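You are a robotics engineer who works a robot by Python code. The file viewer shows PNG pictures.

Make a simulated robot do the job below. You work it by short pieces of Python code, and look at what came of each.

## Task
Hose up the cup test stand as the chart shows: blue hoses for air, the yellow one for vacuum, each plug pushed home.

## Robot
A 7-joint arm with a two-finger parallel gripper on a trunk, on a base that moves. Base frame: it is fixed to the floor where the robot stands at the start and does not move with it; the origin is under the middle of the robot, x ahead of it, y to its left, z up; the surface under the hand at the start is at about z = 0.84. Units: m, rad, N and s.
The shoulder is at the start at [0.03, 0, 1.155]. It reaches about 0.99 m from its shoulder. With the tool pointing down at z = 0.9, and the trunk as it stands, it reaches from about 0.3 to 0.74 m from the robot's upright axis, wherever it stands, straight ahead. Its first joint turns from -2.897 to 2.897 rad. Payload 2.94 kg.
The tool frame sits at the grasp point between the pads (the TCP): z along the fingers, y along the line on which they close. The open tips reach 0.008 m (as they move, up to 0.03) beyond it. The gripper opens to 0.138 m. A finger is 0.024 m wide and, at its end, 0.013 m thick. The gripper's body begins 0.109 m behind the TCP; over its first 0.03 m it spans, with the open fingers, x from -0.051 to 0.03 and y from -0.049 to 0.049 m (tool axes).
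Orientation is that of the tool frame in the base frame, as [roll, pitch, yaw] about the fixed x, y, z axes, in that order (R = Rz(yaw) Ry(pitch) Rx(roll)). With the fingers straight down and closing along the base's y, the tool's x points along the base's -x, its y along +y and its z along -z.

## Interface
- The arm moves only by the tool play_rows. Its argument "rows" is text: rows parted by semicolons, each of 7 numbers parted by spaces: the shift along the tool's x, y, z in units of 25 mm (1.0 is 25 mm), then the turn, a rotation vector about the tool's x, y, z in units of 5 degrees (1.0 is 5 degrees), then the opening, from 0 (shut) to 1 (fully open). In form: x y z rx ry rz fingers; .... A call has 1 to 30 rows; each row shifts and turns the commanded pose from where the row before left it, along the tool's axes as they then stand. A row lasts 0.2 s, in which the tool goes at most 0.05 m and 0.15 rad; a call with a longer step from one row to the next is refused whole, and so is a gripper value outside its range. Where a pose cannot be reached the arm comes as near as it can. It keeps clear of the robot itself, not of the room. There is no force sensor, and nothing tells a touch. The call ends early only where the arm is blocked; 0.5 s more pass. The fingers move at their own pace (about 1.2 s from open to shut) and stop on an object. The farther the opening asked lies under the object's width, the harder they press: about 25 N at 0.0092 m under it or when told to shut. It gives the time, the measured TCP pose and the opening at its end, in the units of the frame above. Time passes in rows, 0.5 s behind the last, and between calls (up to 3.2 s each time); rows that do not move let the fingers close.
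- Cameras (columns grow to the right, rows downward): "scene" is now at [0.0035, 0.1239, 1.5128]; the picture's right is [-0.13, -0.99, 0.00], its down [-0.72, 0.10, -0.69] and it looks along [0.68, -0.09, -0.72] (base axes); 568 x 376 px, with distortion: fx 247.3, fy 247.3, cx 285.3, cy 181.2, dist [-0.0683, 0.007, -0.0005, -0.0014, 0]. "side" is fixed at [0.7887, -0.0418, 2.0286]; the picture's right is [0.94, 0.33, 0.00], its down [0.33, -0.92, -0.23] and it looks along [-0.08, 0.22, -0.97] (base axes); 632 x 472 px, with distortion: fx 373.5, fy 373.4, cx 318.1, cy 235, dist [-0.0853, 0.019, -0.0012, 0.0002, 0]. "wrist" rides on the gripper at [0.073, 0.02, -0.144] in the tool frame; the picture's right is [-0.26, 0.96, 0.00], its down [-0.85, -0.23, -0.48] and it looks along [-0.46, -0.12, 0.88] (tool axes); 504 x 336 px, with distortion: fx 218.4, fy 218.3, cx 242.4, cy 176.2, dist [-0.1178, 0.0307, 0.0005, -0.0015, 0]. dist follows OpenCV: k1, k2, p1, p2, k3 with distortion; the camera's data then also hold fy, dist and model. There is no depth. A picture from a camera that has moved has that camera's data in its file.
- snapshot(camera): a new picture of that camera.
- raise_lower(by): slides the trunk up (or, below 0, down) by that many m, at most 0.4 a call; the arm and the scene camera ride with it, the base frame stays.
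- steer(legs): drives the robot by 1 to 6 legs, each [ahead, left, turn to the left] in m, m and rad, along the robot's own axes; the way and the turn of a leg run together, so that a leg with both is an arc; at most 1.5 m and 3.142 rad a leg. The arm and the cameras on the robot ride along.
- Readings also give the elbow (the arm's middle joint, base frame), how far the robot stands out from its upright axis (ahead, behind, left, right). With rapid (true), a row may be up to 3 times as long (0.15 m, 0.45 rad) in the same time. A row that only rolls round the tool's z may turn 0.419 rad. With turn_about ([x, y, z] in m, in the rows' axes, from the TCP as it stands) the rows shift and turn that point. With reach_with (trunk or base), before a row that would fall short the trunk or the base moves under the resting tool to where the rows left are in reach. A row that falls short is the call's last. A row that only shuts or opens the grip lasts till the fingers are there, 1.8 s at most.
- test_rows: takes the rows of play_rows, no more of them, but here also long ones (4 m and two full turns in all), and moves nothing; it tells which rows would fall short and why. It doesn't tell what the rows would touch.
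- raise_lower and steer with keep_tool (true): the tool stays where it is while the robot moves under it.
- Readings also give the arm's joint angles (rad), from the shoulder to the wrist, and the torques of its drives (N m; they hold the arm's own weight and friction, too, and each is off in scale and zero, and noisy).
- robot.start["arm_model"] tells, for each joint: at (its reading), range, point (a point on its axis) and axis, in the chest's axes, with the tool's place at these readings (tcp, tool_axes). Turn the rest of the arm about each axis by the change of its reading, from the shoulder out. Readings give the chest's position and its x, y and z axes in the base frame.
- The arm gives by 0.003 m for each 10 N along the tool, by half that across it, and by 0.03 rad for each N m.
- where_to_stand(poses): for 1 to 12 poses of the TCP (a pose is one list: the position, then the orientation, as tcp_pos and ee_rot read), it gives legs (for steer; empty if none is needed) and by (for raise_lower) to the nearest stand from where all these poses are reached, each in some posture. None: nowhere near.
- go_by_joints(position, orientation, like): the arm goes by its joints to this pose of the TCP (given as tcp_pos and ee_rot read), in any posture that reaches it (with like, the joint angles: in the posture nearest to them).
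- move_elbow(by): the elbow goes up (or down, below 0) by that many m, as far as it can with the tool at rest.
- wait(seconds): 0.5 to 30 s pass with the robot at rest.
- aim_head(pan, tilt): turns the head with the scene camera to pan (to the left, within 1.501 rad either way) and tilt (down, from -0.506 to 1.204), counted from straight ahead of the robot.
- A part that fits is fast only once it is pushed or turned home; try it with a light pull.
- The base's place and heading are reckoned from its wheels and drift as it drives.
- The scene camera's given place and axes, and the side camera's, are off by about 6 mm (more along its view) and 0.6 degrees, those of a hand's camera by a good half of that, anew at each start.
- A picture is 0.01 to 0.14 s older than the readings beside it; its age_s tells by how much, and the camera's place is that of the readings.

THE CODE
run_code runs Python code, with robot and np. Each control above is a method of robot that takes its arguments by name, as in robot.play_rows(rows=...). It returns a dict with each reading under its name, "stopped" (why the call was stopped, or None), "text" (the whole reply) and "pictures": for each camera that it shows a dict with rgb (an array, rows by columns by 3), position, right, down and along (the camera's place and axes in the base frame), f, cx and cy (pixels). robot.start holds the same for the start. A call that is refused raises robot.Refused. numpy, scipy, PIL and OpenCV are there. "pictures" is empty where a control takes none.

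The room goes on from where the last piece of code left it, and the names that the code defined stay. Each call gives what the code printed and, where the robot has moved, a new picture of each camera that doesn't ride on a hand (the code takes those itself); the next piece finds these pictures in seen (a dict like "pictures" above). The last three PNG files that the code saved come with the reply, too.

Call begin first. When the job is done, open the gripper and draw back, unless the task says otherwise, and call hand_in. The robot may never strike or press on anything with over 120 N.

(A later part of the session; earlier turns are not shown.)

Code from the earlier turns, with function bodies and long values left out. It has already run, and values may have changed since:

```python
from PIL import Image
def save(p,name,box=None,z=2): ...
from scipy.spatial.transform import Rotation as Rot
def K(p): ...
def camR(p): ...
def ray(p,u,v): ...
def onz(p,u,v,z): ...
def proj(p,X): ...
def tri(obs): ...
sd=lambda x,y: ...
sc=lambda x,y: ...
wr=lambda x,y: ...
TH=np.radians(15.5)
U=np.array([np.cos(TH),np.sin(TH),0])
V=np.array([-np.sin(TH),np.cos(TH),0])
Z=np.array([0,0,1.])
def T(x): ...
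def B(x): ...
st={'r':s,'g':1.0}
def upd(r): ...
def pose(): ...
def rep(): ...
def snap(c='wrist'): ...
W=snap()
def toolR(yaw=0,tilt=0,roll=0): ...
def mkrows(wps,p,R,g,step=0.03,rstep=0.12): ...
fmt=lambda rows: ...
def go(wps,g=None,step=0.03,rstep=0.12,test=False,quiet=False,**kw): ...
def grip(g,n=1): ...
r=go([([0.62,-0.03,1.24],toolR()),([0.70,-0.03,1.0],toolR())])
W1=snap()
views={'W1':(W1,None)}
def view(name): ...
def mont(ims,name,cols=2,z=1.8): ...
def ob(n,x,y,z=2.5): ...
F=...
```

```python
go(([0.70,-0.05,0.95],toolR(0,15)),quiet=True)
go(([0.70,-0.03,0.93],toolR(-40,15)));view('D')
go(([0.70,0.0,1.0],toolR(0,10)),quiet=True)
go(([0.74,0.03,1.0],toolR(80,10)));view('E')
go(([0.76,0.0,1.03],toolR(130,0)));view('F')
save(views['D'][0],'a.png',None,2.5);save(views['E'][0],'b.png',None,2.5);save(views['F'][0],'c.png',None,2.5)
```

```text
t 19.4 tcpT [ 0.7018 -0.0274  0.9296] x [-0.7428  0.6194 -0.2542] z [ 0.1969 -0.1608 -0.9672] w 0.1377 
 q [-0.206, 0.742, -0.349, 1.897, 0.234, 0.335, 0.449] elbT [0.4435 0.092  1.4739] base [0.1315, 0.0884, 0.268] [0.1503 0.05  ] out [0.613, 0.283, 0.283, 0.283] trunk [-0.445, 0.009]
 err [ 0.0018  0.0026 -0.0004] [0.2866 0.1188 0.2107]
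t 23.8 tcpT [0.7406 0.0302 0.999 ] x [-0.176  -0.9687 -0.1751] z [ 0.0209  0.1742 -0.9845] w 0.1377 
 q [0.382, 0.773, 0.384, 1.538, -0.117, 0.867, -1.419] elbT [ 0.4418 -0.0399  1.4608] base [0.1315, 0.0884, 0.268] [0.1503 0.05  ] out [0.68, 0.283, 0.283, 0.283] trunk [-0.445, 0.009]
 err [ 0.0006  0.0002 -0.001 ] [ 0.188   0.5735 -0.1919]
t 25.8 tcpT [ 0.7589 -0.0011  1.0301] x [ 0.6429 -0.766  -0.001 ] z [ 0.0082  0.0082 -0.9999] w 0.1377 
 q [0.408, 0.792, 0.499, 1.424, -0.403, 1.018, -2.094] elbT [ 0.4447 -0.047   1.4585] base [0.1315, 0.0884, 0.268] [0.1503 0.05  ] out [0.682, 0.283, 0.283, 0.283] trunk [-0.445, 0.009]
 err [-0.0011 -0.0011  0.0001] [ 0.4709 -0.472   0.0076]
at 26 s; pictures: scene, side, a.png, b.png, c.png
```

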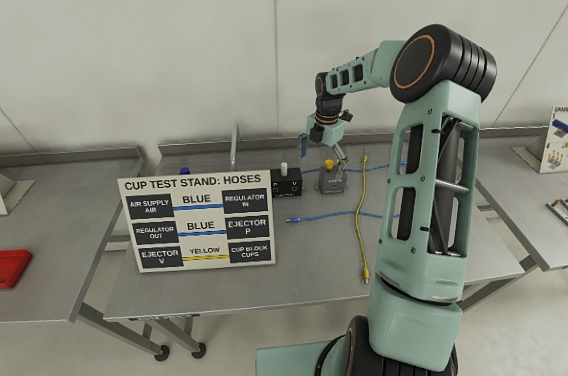

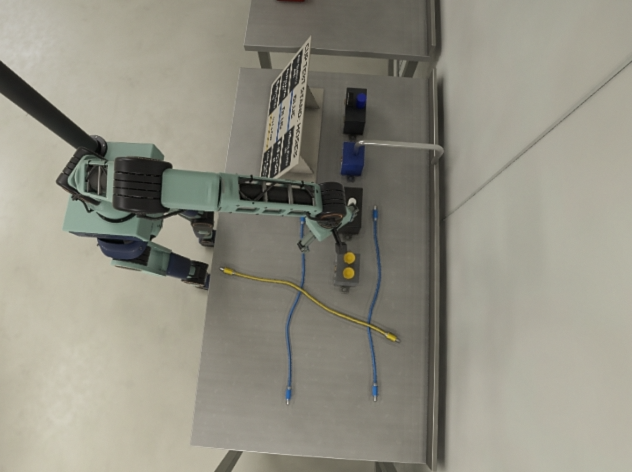

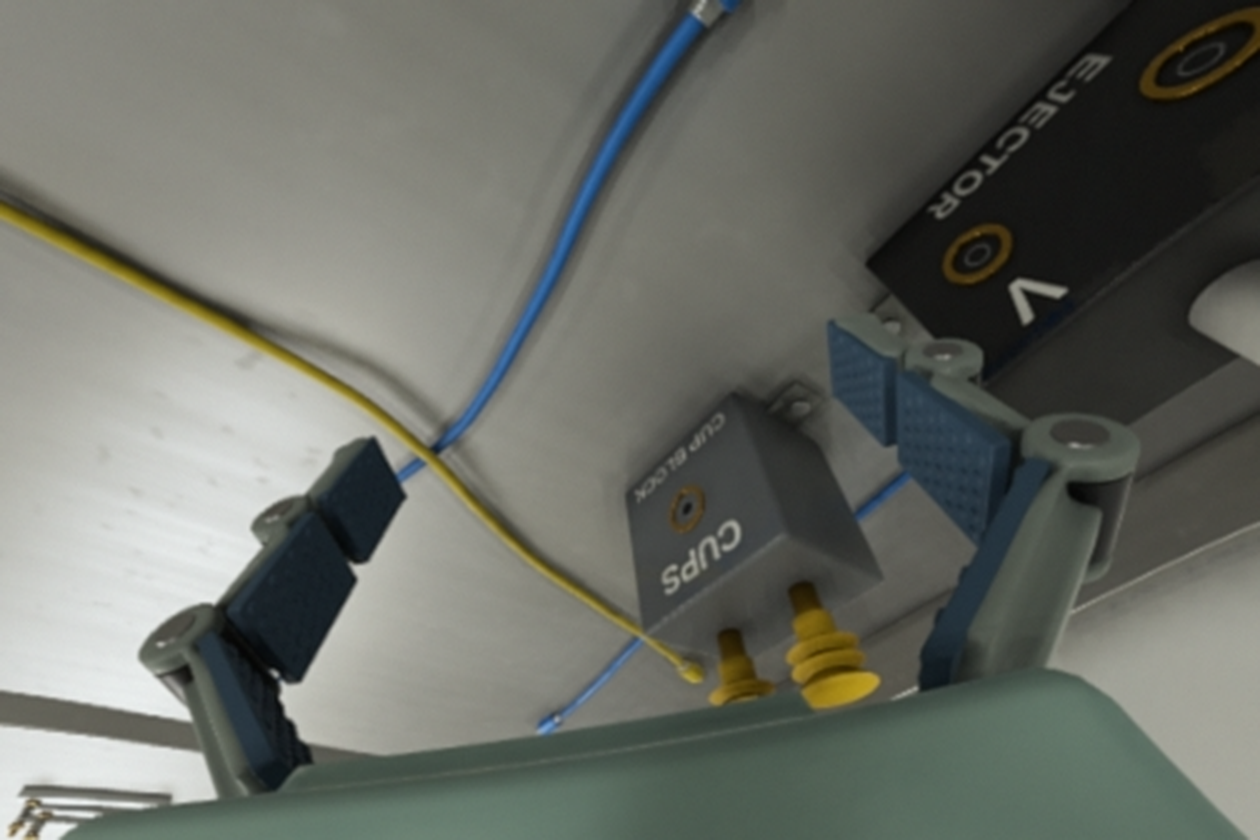

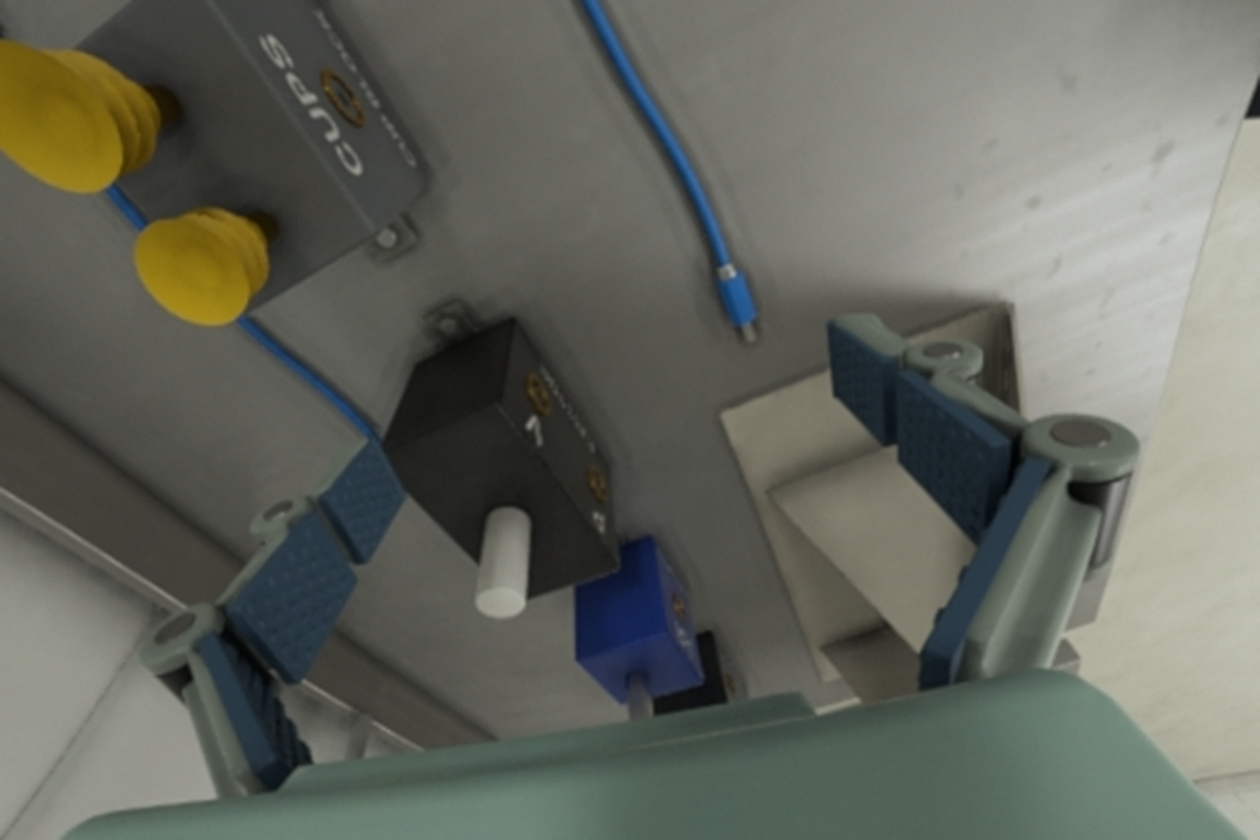

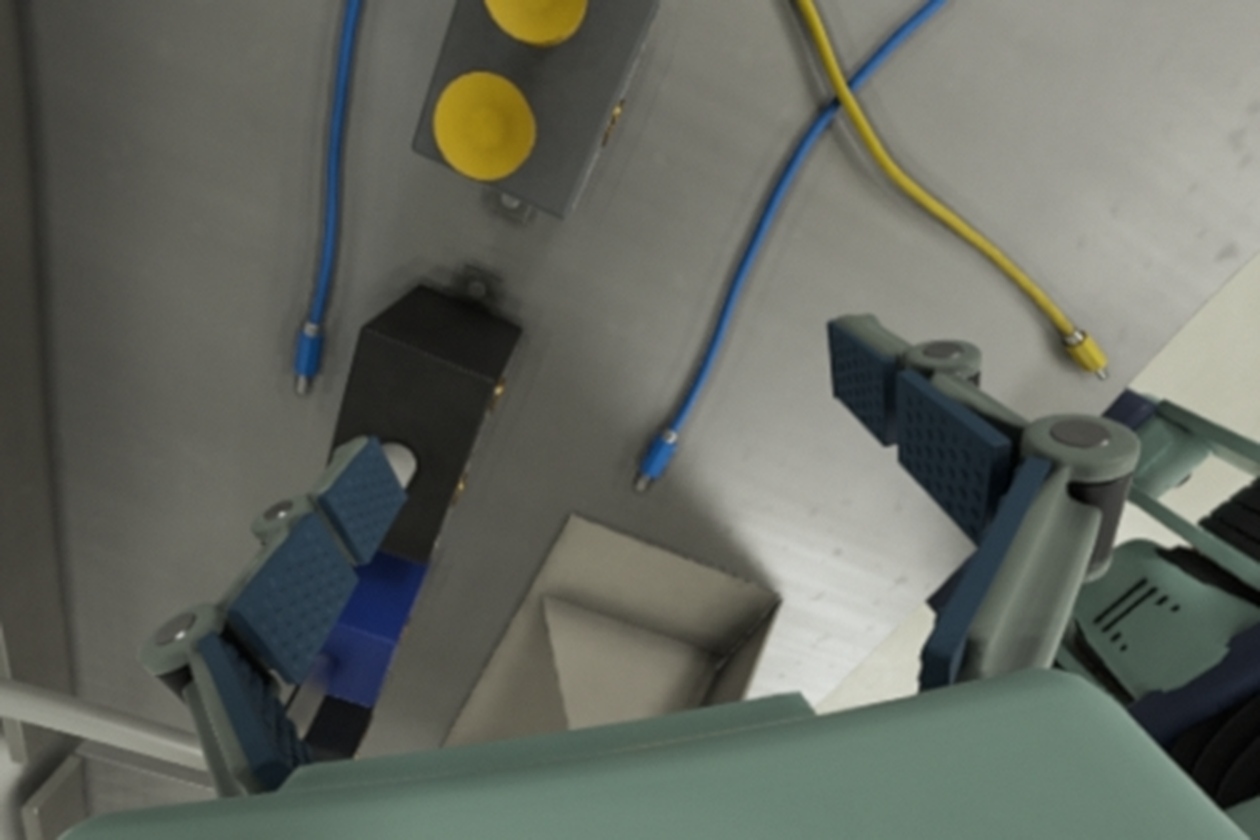

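```python
from scipy.optimize import least_squares
F['cups']+=[('D',687,508),('E',343,98)]
F['V']+=[('D',977,254),('E',538,394)]
F['P']+=[('D',1203,55),('E',598,485)]
F['AIR']+=[('E',680,607)]
F['boltcL']+=[('D',797,409),('E',386,238),('F',511,202)]
F['bolteR']+=[('E',448,326),('F',477,290)]
F['tip']+=[('E',751,341),('F',640,490)]
F['basec']+=[('E',721,413),('F',573,514)]
F['ejBR']+=[('D',867,266),('E',514,317),('F',522,328)]
F['ejTR']+=[('E',499,403),('F',494,381)]
F['ejTL']+=[('E',619,571),('F',427,566)]
F['cupBL']+=[('D',735,393)]
F['chartBR']+=[('E',1012,302),('F',781,599)]
F['guss']=[('W1',1105,173),('E',769,492),('F',544,597)]
F['ejTRb']=[('W1',819,588),('E',383,447),('F',361,329),('C',510,648)]
CAL=np.zeros(6)
def cal(p,c=None):
    c=CAL if c is None else c
    R=camR(p);q=dict(p);q['position']=np.array(p['position'])+R@c[:3]
    R2=R@Rot.from_rotvec(c[3:6]).as_matrix();q['right'],q['down'],q['along']=R2.T
    return q
def BA(F,skip=('W',)):
    names=list(F);X0=np.array([tri([ob(*o) for o in F[k]])[0] for k in names])
    def res(x):
        c=x[:6];X=x[6:].reshape(-1,3);cv={n:cal(views[n][0],c) for n in views};out=[]
        for k,Xk in zip(names,X):
            for o in F[k]:
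                _,u,v=ob(*o);out+=list(proj(cv[o[0]],Xk)-[u,v])
        return np.r_[out,c[:3]/0.004*0.4,c[3:]/0.006*0.4]
    so=least_squares(res,np.r_[np.zeros(6),X0.ravel()],loss='soft_l1',f_scale=0.5,x_scale=0.001)
    r_=res(so.x)[:-6].reshape(-1,2);i=0;P={}
    print('cal',so.x[:3],np.degrees(so.x[3:6]),'rms',np.sqrt((r_**2).mean()))
    for k,Xk in zip(names,so.x[6:].reshape(-1,3)):
        n=len(F[k]);P[k]=T(Xk);print(k,T(Xk),np.round(np.linalg.norm(r_[i:i+n],axis=1),1));i+=n
    return so.x[:6],P
CAL,P=BA(F)
for n in 'ABCDEF':
    p,(tp,R)=views[n];print(n,R.T@(p['position']-tp),R.T@p['along'],R.T@p['right'])
```

```text
cal [ 0.0003 -0.0006  0.0061] [-0.4432  0.5242  0.0097] rms 0.669065255198769
cups [ 0.792  -0.0783  0.8828] [1.8 0.9 0.1 0.3 0.3 0.2]
V [0.7919 0.0767 0.8826] [1.  0.  0.3 0.1]
P [0.7923 0.15   0.8825] [0.3 0.6 0.5 0.4]
AIR [0.7911 0.294  0.8843] [0.6 0.9 0.3]
boltcL [ 0.8261 -0.0209  0.8452] [0.7 0.8 0.3 0.4 0.4 0.9 0.6]
bolteR [0.8271 0.0352 0.8447] [0.4 0.7 0.4 0.4 0.6]
tip [0.6763 0.1224 0.8439] [0.3 0.9 0.7 0.6 0.2 1.4]
basec [0.709  0.1655 0.8411] [1.1 2.  0.2 1.7 0.8 1. ]
cupTR [ 0.793  -0.1216  0.9262] [0.9 0.7 0.2 0.2]
cupBL [ 0.7943 -0.0344  0.839 ] [0.8 0.1 0.4 1.7 1.4]
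ejBR [0.7939 0.048  0.8403] [1.8 0.5 0.9 0.2 1.2 0.7 0.7]
ejTR [0.7944 0.0476 0.9259] [2.1 0.2 1.3 0.7 1.  0.5]
ejTL [0.7929 0.1746 0.9277] [0.1 1.5 1.8 0.5]
ejBL [0.7951 0.1769 0.838 ] [0.3 0.3 0.5]
chartBR [0.5188 0.1681 0.8442] [0.4 0.3 0.8 0.5]
guss [0.6975 0.248  0.8458] [0.2 0.4 0.1]
ejTRb [0.8602 0.0486 0.9253] [0.3 4.  1.  0.9]
A [ 0.0713  0.0204 -0.1446] [-0.4584 -0.1237  0.8801] [-0.2615  0.9652 -0.0006]
B [ 0.0732  0.0213 -0.1432] [-0.4579 -0.1241  0.8803] [-0.2616  0.9652  0.0001]
C [ 0.0736  0.0198 -0.144 ] [-0.4583 -0.124   0.8802] [-0.2627  0.9649 -0.0008]
D [ 0.0727  0.0203 -0.1439] [-0.4602 -0.1258  0.8788] [-0.2617  0.9651  0.0012]
E [ 0.0726  0.0198 -0.145 ] [-0.4602 -0.1254  0.879 ] [-0.2628  0.9648  0.0001]
F [ 0.0725  0.0191 -0.144 ] [-0.4596 -0.1238  0.8795] [-0.2605  0.9655 -0.0002]
at 26 s; pictures: none, as the robot has not moved
```

```python
go(([0.62,-0.03,1.2],toolR(90,0)),quiet=True)
go(([0.55,0.12,1.27],toolR(90,0)),g=0.1)
upd(robot.aim_head(pan=-0.1,tilt=0.5))
r=upd(robot.wait(seconds=0.5));rep()
G=snap('scene');Gw=view('G');tp,R=pose();print(R.T@(Gw['position']-tp))
def overlay(p,pts,name,box=None,z=3,lines=()):
    from PIL import ImageDraw
    im=Image.fromarray(p['rgb']);box=box or (0,0,im.width,im.height)
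    im=im.crop(box);im=im.resize((int(im.width*z),int(im.height*z)),Image.LANCZOS);d=ImageDraw.Draw(im)
    f=lambda X:tuple((proj(p,X)-box[:2]+.5)*z-.5)
    for X in pts:
        x,y=f(X);d.ellipse([x-2,y-2,x+2,y+2],fill='red')
    for L in lines: d.line([f(X) for X in L],fill='lime',width=1)
    if name: im.save(name)
    return im
c=proj(G,tp+R@[0,0,-0.12]).astype(int)
L=[[tp+R@[x,0,zz] for zz in (-0.3,0.03)] for x in (-0.05,0,0.05,0.1)]+[[tp+R@[x,0,zz] for x in (-0.05,0.1)] for zz in (0,-0.1,-0.15,-0.2,-0.25)]
overlay(G,[tp,Gw['position']],'a.png',(c[0]-110,c[1]-130,c[0]+110,c[1]+110),4.5,L)
save(Gw,'b.png',None,2.5)
```

```text
t 29.4 tcpT [0.551  0.1205 1.2706] x [ 0.0033 -1.      0.007 ] z [-0.0016 -0.007  -1.    ] w 0.014 
 q [0.384, -0.023, 0.567, 1.81, 0.005, 1.354, -1.391] elbT [0.2065 0.0592 1.5843] base [0.1315, 0.0884, 0.268] [0.1503 0.05  ] out [0.447, 0.283, 0.283, 0.283] trunk [-0.445, 0.009]
 err [0.001  0.0005 0.0006] [-0.4012  0.0906  0.1871]
t 31.1 tcpT [0.5505 0.1209 1.2706] x [ 0.0033 -1.      0.006 ] z [-0.0036 -0.006  -1.    ] w 0.014 
 q [0.384, -0.023, 0.567, 1.81, 0.009, 1.356, -1.393] elbT [0.208  0.0549 1.5832] base [0.1315, 0.0884, 0.268] [0.1503 0.05  ] out [0.447, 0.283, 0.283, 0.283] trunk [-0.445, 0.009]
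[ 0.0726  0.0188 -0.1446]
at 31 s; pictures: scene, side, a.png, b.png
```

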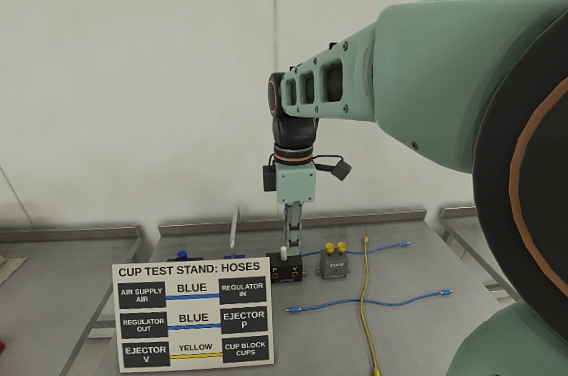

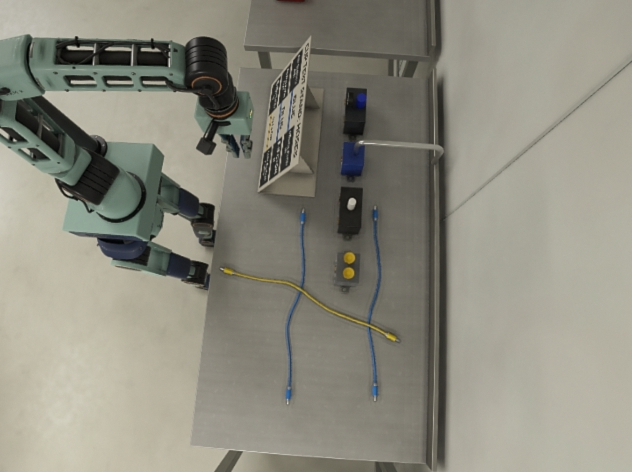

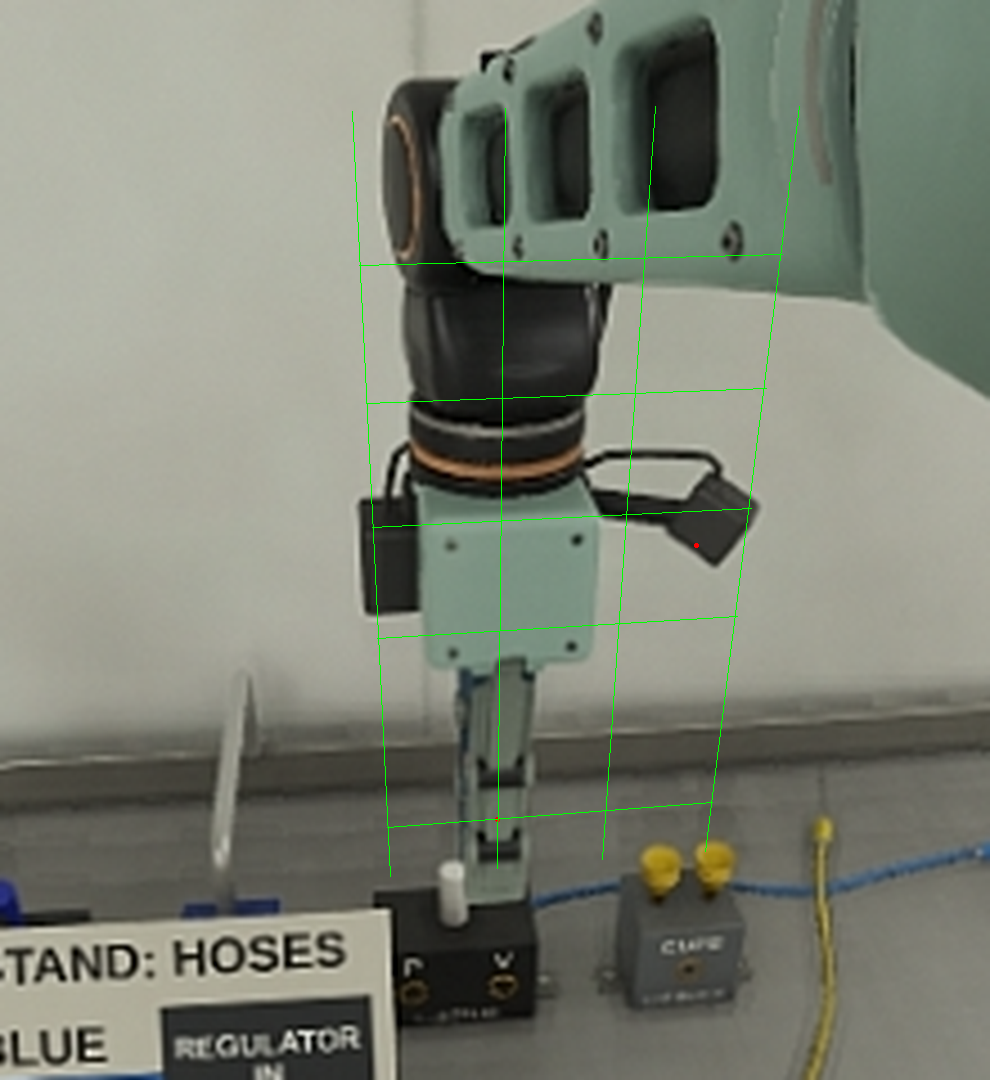

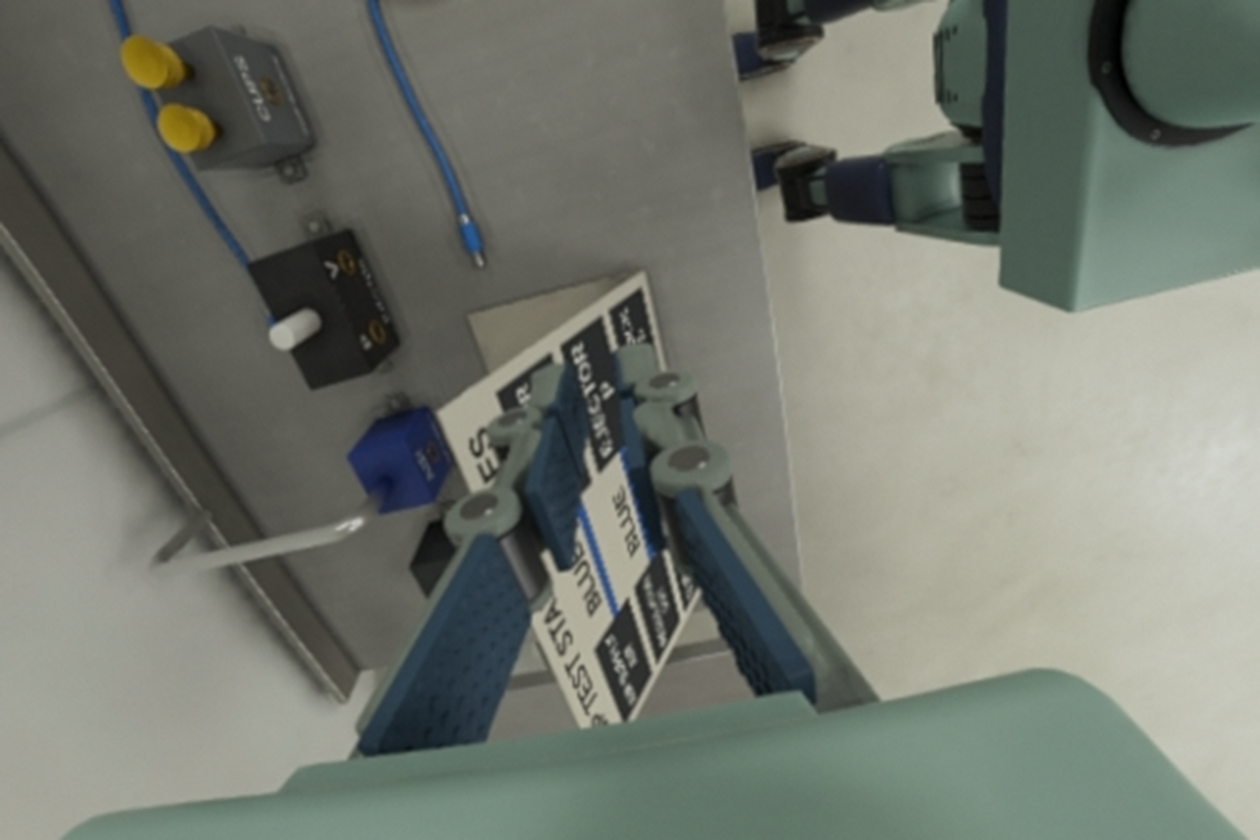

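```python
def toolcam():
    # nominal wrist camera in tool frame (mean over views) + calibration
    ps=[];Rs=[]
    for n,(p,tr) in views.items():
        if tr is None: continue
        ps.append(tr[1].T@(p['position']-tr[0]));Rs.append(tr[1].T@camR(p))
    Rm=Rot.from_matrix(Rs).mean().as_matrix();q=dict(Gw);q['position']=np.mean(ps,0);q['right'],q['down'],q['along']=Rm.T
    return cal(q)
TC=toolcam();print(TC['position'])
def tray(x,y,z=2.5): return ray(TC,(x+.5)/z-.5,(y+.5)/z-.5)
def onp(od,ax,val): o,d=od;return o+d*(val-o[ax])/d[ax]
for n,xy in dict(Ltip=(564,364),Rtip=(616,352),Lpad2=(556,412),Rpad2=(620,396),openL=(373,437),openLfar=(406,496),openR=(828,322),openRfar=(833,396),openL2=(313,497),openR2=(886,362)).items():
    print(n,onp(tray(*xy),0,0.012),onp(tray(*xy),0,-0.012))
save(Gw,'b.png',(160,110,320,250),7)
```

```text
[ 0.0704  0.0196 -0.1385]
Ltip [ 0.012  -0.009   0.0299] [-0.012  -0.0208  0.0991]
Rtip [0.012  0.0085 0.0286] [-0.012   0.004   0.0973]
Lpad2 [ 0.012  -0.009  -0.0063] [-0.012  -0.0207  0.048 ]
Rpad2 [ 0.012   0.0088 -0.0061] [-0.012   0.0043  0.0482]
openL [ 0.012  -0.0704  0.0094] [-0.012  -0.1073  0.0702]
openLfar [ 0.012  -0.0444 -0.0327] [-0.012  -0.0706  0.0108]
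openR [0.012  0.0706 0.0101] [-0.012   0.0916  0.0711]
openRfar [ 0.012   0.0556 -0.033 ] [-0.012   0.0704  0.0104]
openL2 [ 0.012  -0.0761 -0.0215] [-0.012  -0.1154  0.0266]
openR2 [ 0.012   0.0722 -0.023 ] [-0.012   0.0938  0.0245]
at 31 s; pictures: b.png
```

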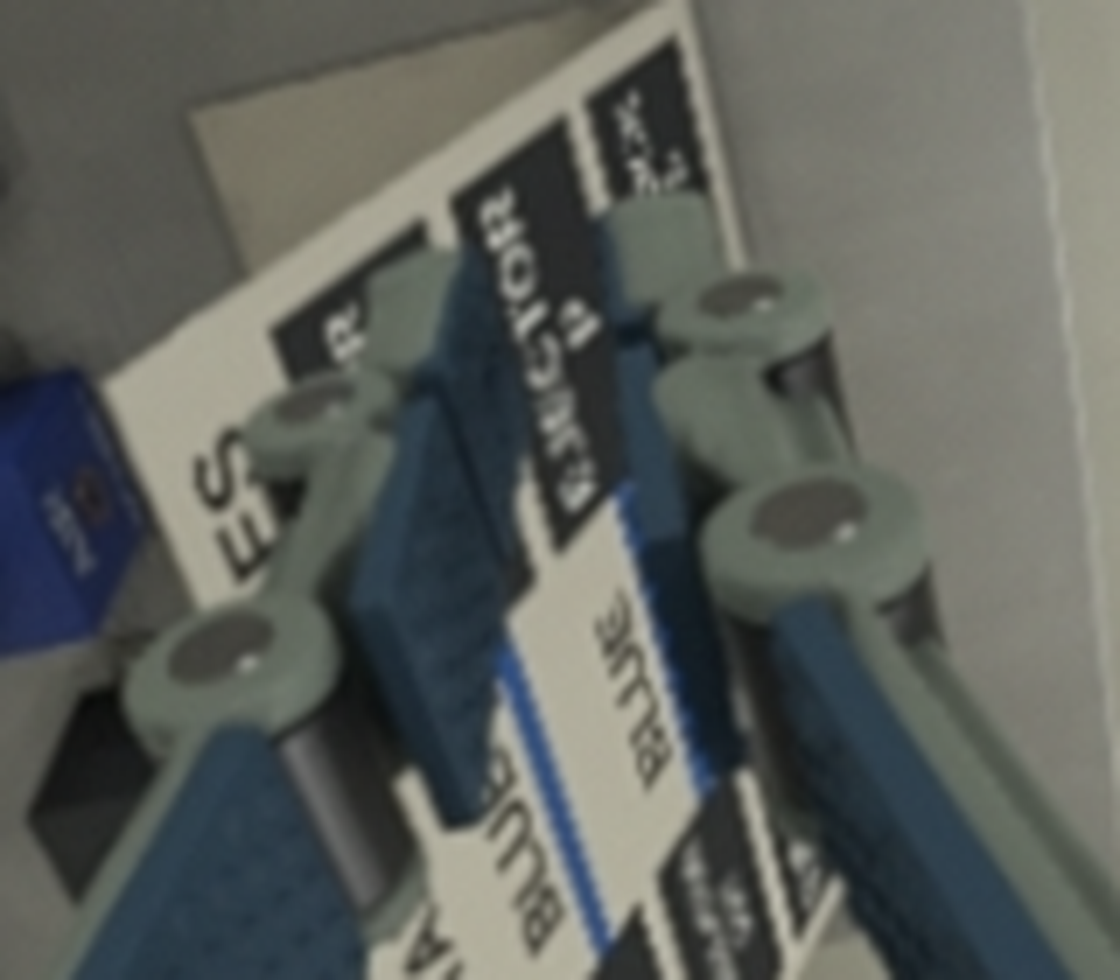

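```python
import time
def oc(n,x,y,z=2.5): return (cal(views[n][0]),(x+.5)/z-.5,(y+.5)/z-.5)
for k,v in dict(ferr=[('A',843,175),('B',892,98)],sr=[('A',862,169),('B',914,92)],sf=[('A',946,148),('B',1029,62)],tip=[('A',985,140),('B',1077,47)],e1=[('A',900,139),('B',966,51)],e2=[('A',910,180),('B',978,103)],h1=[('A',790,180),('B',830,96)],h2=[('A',796,200),('B',838,121)]).items():
    print(k,[T(onz(*oc(*o),0.847)) for o in v])
upd(robot.aim_head(pan=0.15,tilt=1.0))
H=snap('scene');save(H,'a.png',None,2.5)
```

```text
ferr [array([0.6773, 0.0694, 0.847 ]), array([0.6756, 0.0691, 0.847 ])]
sr [array([0.6768, 0.0763, 0.847 ]), array([0.6754, 0.0752, 0.847 ])]
sf [array([0.6763, 0.1068, 0.847 ]), array([0.6747, 0.1067, 0.847 ])]
tip [array([0.6766, 0.1211, 0.847 ]), array([0.674, 0.119, 0.847])]
e1 [array([0.6699, 0.0904, 0.847 ]), array([0.6676, 0.0872, 0.847 ])]
e2 [array([0.6842, 0.0934, 0.847 ]), array([0.6831, 0.0955, 0.847 ])]
h1 [array([0.6748, 0.0507, 0.847 ]), array([0.6709, 0.0515, 0.847 ])]
h2 [array([0.6818, 0.052 , 0.847 ]), array([0.6786, 0.0544, 0.847 ])]
at 32 s; pictures: scene, side, a.png
```

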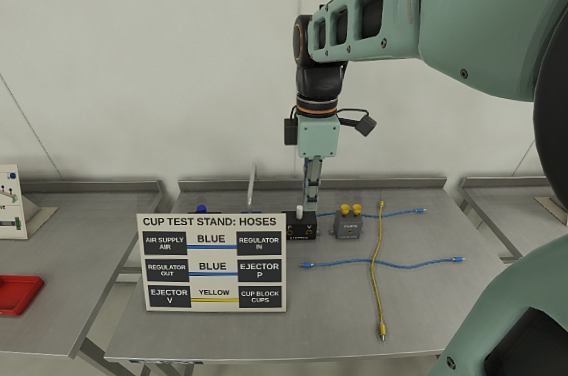

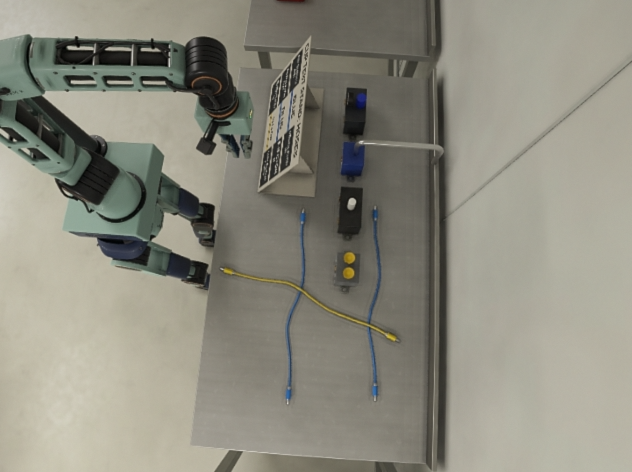

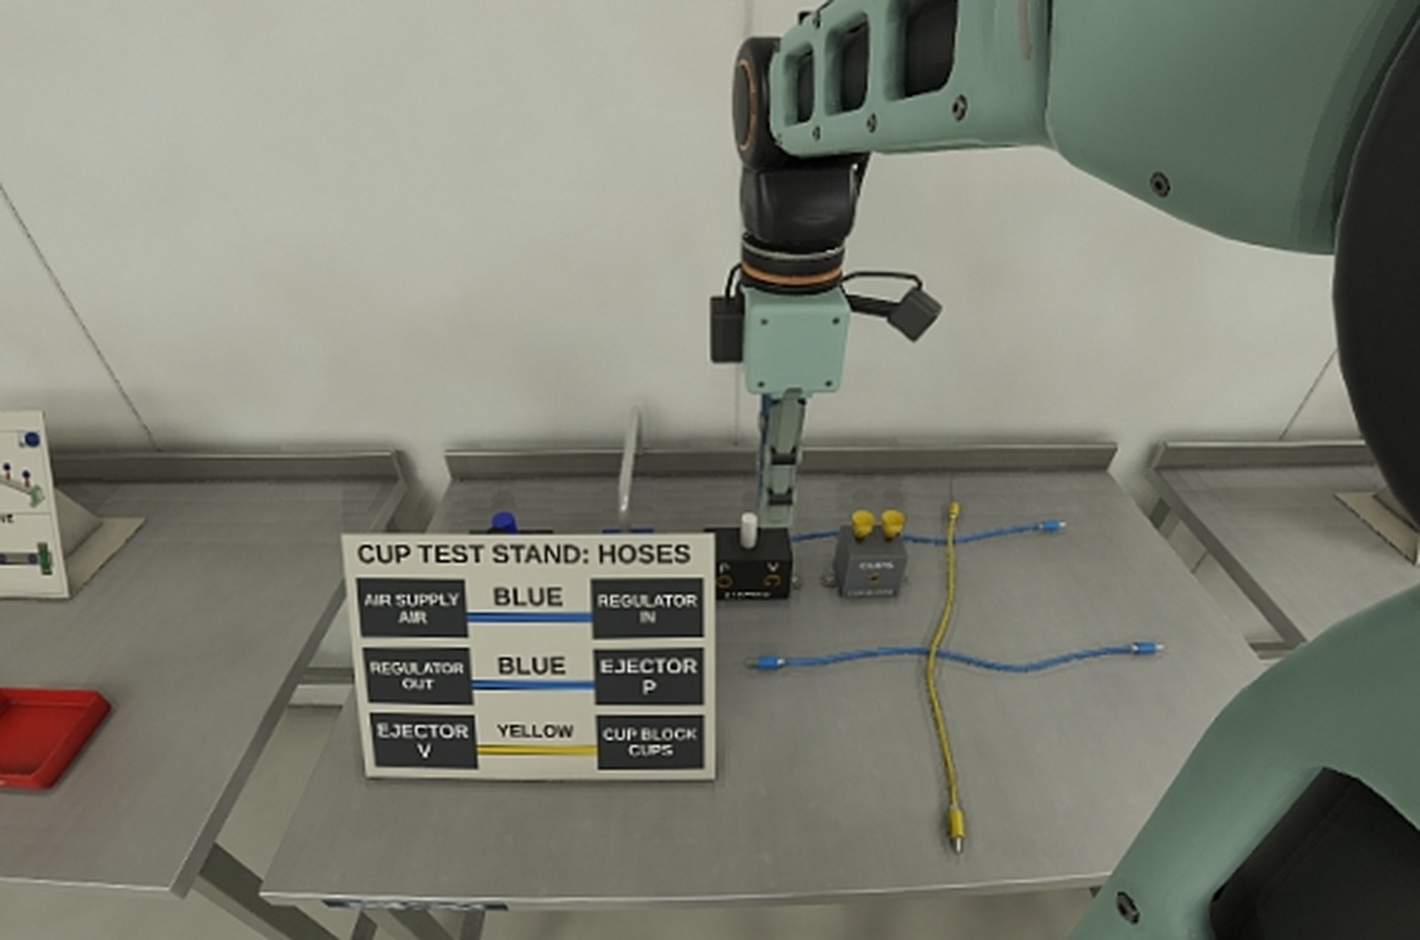

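```python
print(st['r']['text']);print(H['along'])
r=upd(robot.aim_head(pan=0.15,tilt=1.1));print(r['text'])
H=snap('scene');save(H,'a.png',None,2.5);print(H['along'])
```

```text
clock: 32.2
tcp_pos: [0.4982, 0.2636, 1.2706]
ee_rot: [3.138, -0.006, -1.297]
gripper_width: 0.014
joint angles: [0.384, -0.023, 0.567, 1.81, 0.009, 1.356, -1.393]
joint torques: [1.56, -10.0, -0.58, -6.14, -0.06, -0.15, 0.01]
elbow: [0.1858, 0.1085, 1.5832]
trunk travel left (down, up): [-0.445, 0.009]
robot x, y, heading: [0.1315, 0.0884, 0.268]
stands out: [0.447, 0.283, 0.283, 0.283]
chest position: [0.1332, 0.0885, 1.2243]
chest axes: [[0.9636, 0.2674, 0.0], [-0.2674, 0.9636, 0.0], [0.0, 0.0, 1.0]]
head pan, tilt: [-0.026, 0.646]
cut short: leg 1
[ 0.7744  0.1939 -0.6023]
clock: 33.2
tcp_pos: [0.4982, 0.2636, 1.2706]
ee_rot: [3.138, -0.006, -1.297]
gripper_width: 0.014
joint angles: [0.384, -0.023, 0.567, 1.81, 0.009, 1.356, -1.393]
joint torques: [1.94, -10.15, -0.73, -5.81, -0.09, -0.08, 0.03]
elbow: [0.1858, 0.1085, 1.5832]
trunk travel left (down, up): [-0.445, 0.009]
robot x, y, heading: [0.1315, 0.0884, 0.268]
stands out: [0.447, 0.283, 0.283, 0.283]
chest position: [0.1332, 0.0885, 1.2243]
chest axes: [[0.9636, 0.2674, 0.0], [-0.2674, 0.9636, 0.0], [0.0, 0.0, 1.0]]
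head pan, tilt: [-0.014, 0.674]
cut short: leg 1
[ 0.7561  0.1985 -0.6237]
at 33 s; pictures: scene, side, a.png
```

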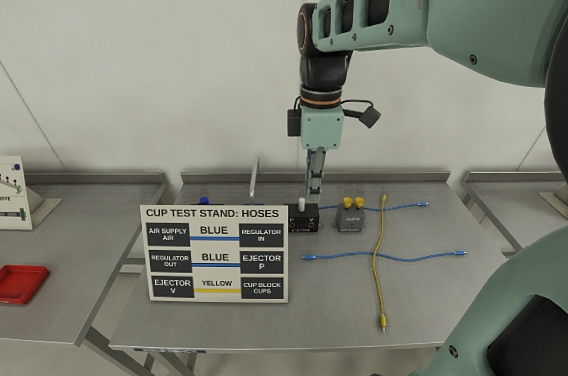

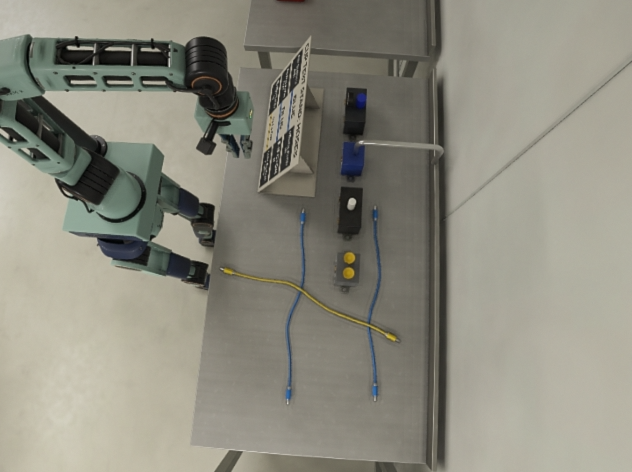

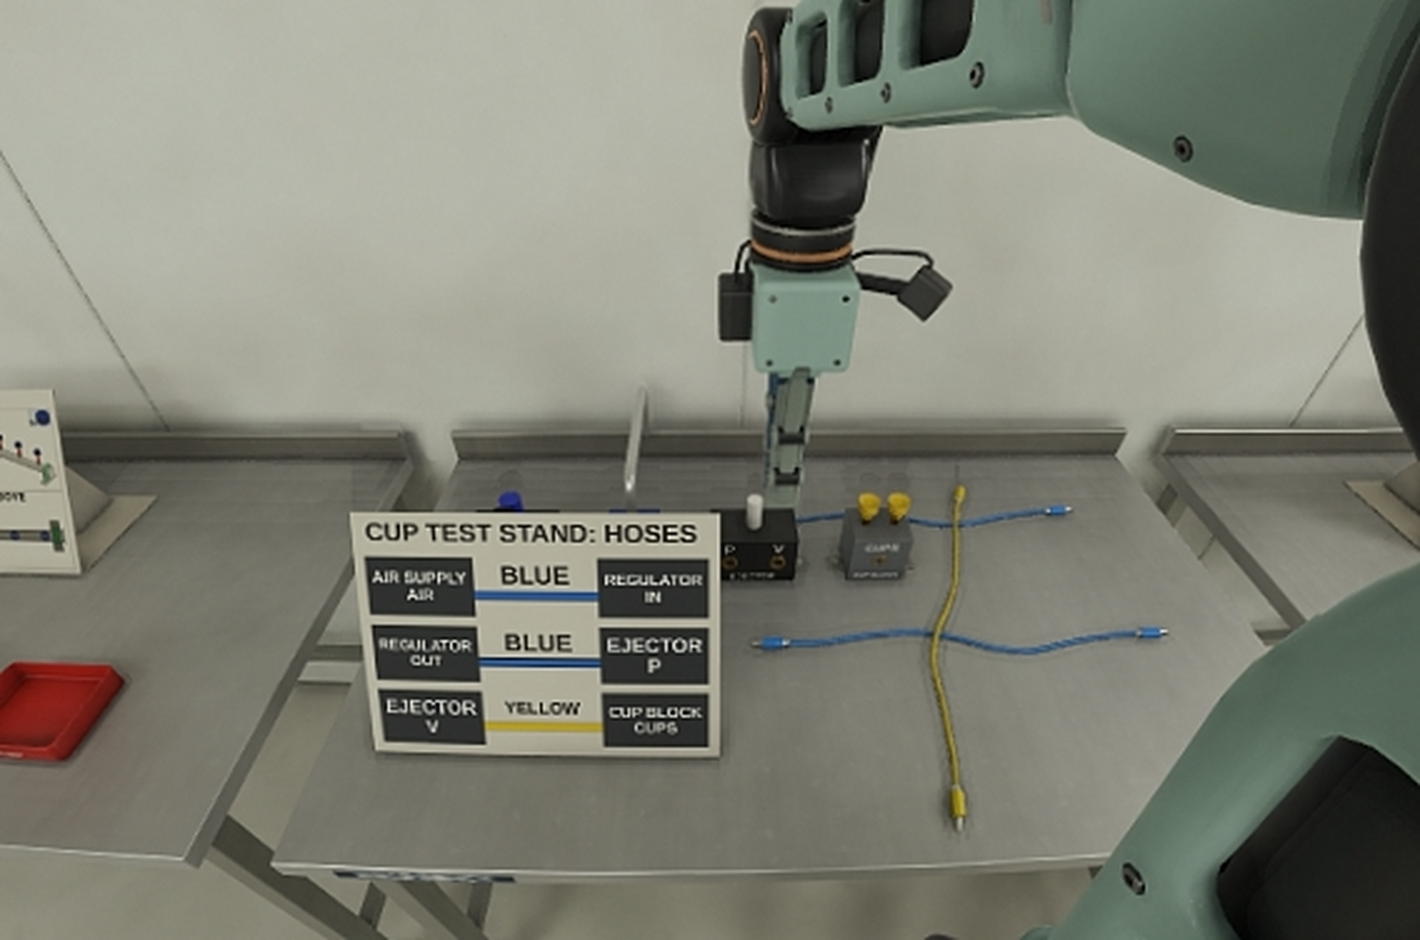

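```python
def upd(r):
    if 'tcp_pos' in r: st['r']=r
    if r.get('stopped'): print('STOPPED',r['stopped'])
    known=('clock','tcp_pos','ee_rot','gripper_width','joint','elbow','trunk','robot x','stands','chest','head pan')
    for l in r['text'].split('\n'):
        if l.strip() and not l.startswith(known): print('MSG',l)
    return r
go(([0.72,0.0,1.2],toolR(0,0)),g=1.0)
r=upd(robot.aim_head(pan=0.0,tilt=1.0));print(r['head pan, tilt'])
H=snap('scene');save(H,'a.png',None,2.5)
```

```text
t 36.4 tcpT [ 0.7194 -0.0007  1.1987] x [-1.      0.0019  0.004 ] z [-0.004   0.0076 -1.    ] w 0.138 
 q [0.312, 0.49, 0.321, 1.361, -0.148, 1.318, 0.014] elbT [ 0.3717 -0.0007  1.5321] base [0.1315, 0.0884, 0.268] [0.1503 0.05  ] out [0.619, 0.283, 0.283, 0.283] trunk [-0.445, 0.009]
 err [-0.0006 -0.0007 -0.0013] [ 0.4352  0.2288 -0.1116]
[0.0, 1.0]
at 38 s; pictures: scene, side, a.png
```

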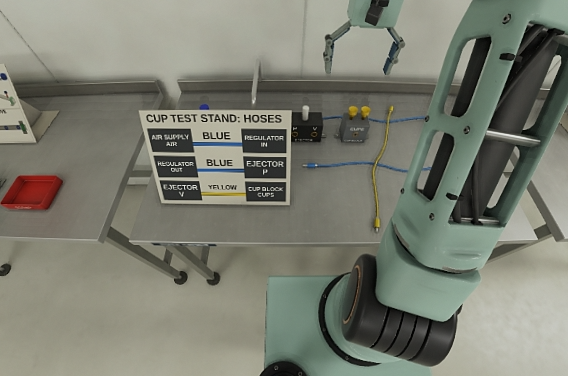

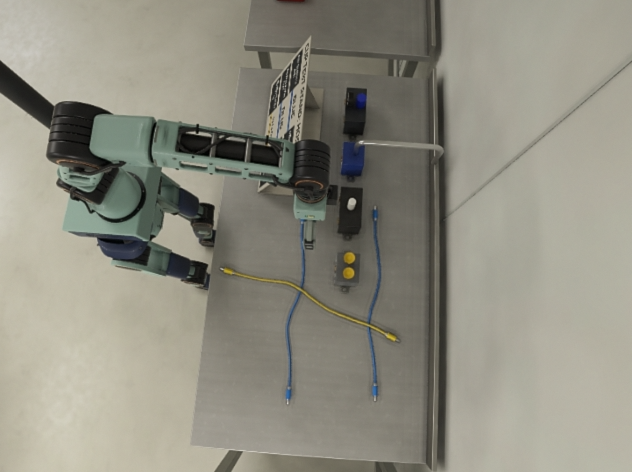

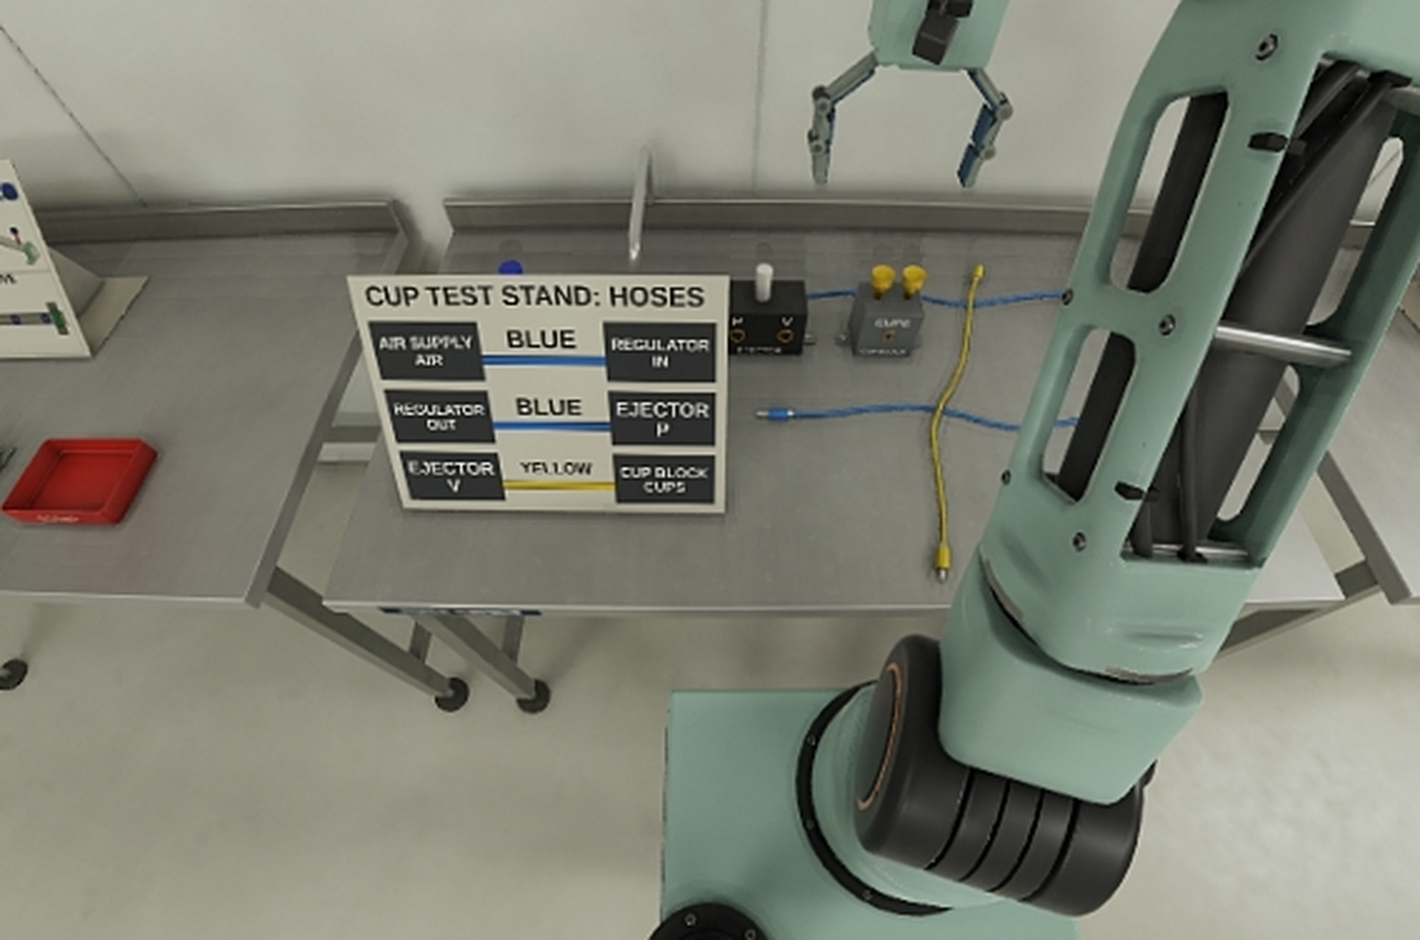

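```python
print('leg',T(onz(H,533/2.5,696/2.5,0.02)),'corner',T(onz(H,323/2.5,603/2.5,0.84)),T(onz(H,1343/2.5,600/2.5,0.84)))
def eul(R): return list(map(float,Rot.from_matrix(R).as_euler('xyz')))
def wts(L):
    r=robot.where_to_stand(poses=[[*map(float,B(a)),*eul(b)] for a,b in L]);print(r['text'])
go([([0.76,0.3,1.2],toolR()),([0.78,0.45,1.15],toolR())],test=True)
wts([([0.78,0.50,0.904],toolR(0,-8)),([0.78,0.15,0.904],toolR(0,-8)),([0.78,-0.08,0.904],toolR(0,-8))])
wts([([0.98,-0.28,0.87],toolR(-27,0))])
wts([([0.913,0.116,0.87],toolR(90,0))])
```

```text
leg [0.4435 0.6181 0.02  ] corner [0.3904 0.6694 0.84  ] [ 0.3835 -0.6384  0.84  ]
would fall short: row 2 (row 2: the arm is stretched; short by 0.067 m and 0.0 rad; no clear posture reaches the last pose from here; it does with the base 0.071 m ahead and 0.071 to the left; it does with the tool turned by [0.454, -0.262, 0.0] rad about the base axes; with reach_with the robot looks for a place from which the rows are in reach)
legs: [[0.225, 0.15, 0.0]]
by: -0.3
legs: [[0.3, -0.225, 0.0], [0.0, 0.0, 0.262]]
by: -0.3
legs: [[0.225, 0.0, 0.0]]
by: -0.3
at 38 s; pictures: scene, side
```

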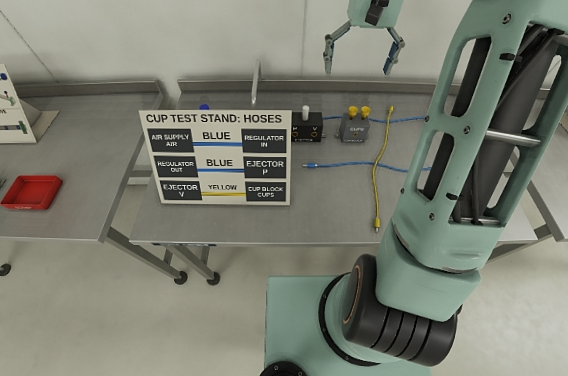

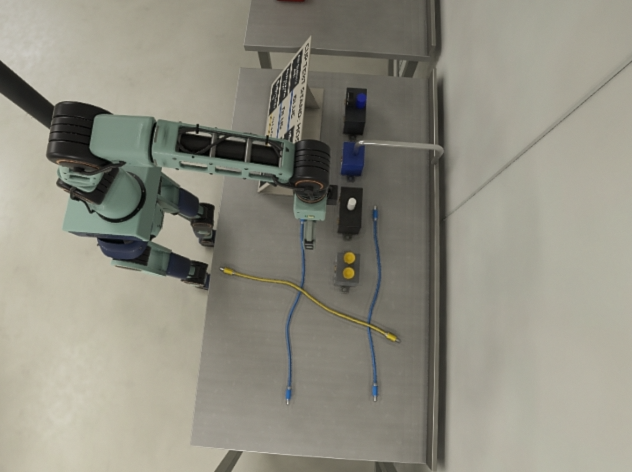

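```python
def baseT(): return T([*st['r']['robot x, y, heading'][:2],0])[:2]
def drive(u,v,**kw):
    h=st['r']['robot x, y, heading'][2]-TH;d=np.array([u,v])-baseT()
    a=d[0]*np.cos(h)+d[1]*np.sin(h);l=-d[0]*np.sin(h)+d[1]*np.cos(h)
    r=upd(robot.steer(legs=[[float(a),float(l),0.0]],**kw));rep();return r
drive(0.20,-0.17)
go([([0.85,-0.25,1.05],toolR(-20,15)),([0.97,-0.28,0.93],toolR(-27,15)),([0.977,-0.28,0.87],toolR(-27,15))],test=True)
```

```text
t 40.4 tcpT [ 0.7686 -0.2226  1.1992] x [-1.     -0.0011  0.003 ] z [-0.003   0.0056 -1.    ] w 0.138 
 q [0.312, 0.489, 0.323, 1.367, -0.148, 1.314, 0.012] elbT [ 0.4222 -0.2229  1.5277] base [0.2409, -0.1128, 0.269] [ 0.202  -0.1731] out [0.619, 0.283, 0.283, 0.283] trunk [-0.446, 0.008]
every row is in reach
at 40 s; pictures: scene, side
```

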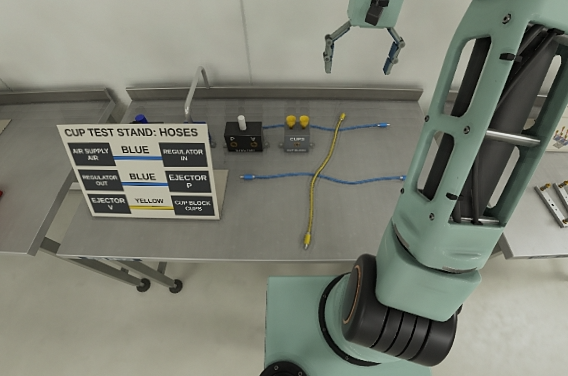

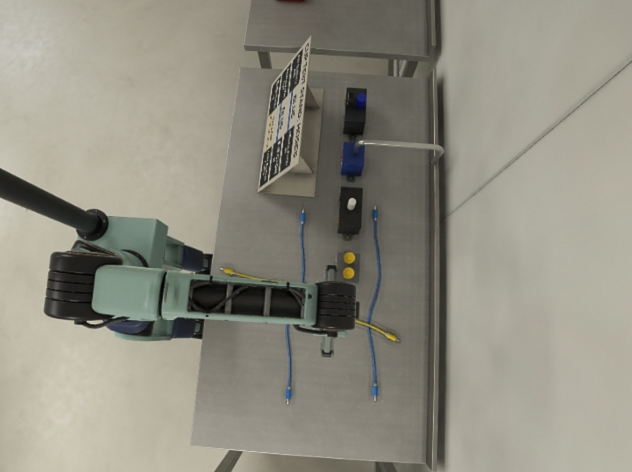

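```python
go([([0.85,-0.25,1.05],toolR(-20,10)),([0.96,-0.275,0.92],toolR(-27,10)),([0.973,-0.28,0.87],toolR(-27,10))],test=True)
go([([0.85,-0.26,1.05],toolR(-20,12)),([0.955,-0.275,0.92],toolR(-27,12))],g=0.4)
p=view('Y1');save(p,'a.png',None,2.5)
```

```text
every row is in reach
t 43.8 tcpT [ 0.9541 -0.2737  0.9213] x [-0.87    0.4464 -0.2094] z [ 0.1861 -0.0961 -0.9778] w 0.0553 
 q [0.147, 1.23, 0.094, 0.81, -0.204, 0.913, 0.459] elbT [ 0.5804 -0.2226  1.3156] base [0.2411, -0.113, 0.269] [ 0.2021 -0.1733] out [0.789, 0.283, 0.283, 0.283] trunk [-0.446, 0.008]
 err [-0.0009  0.0013  0.0013] [-0.0703 -0.0645 -0.1721]
at 44 s; pictures: scene, side, a.png
```

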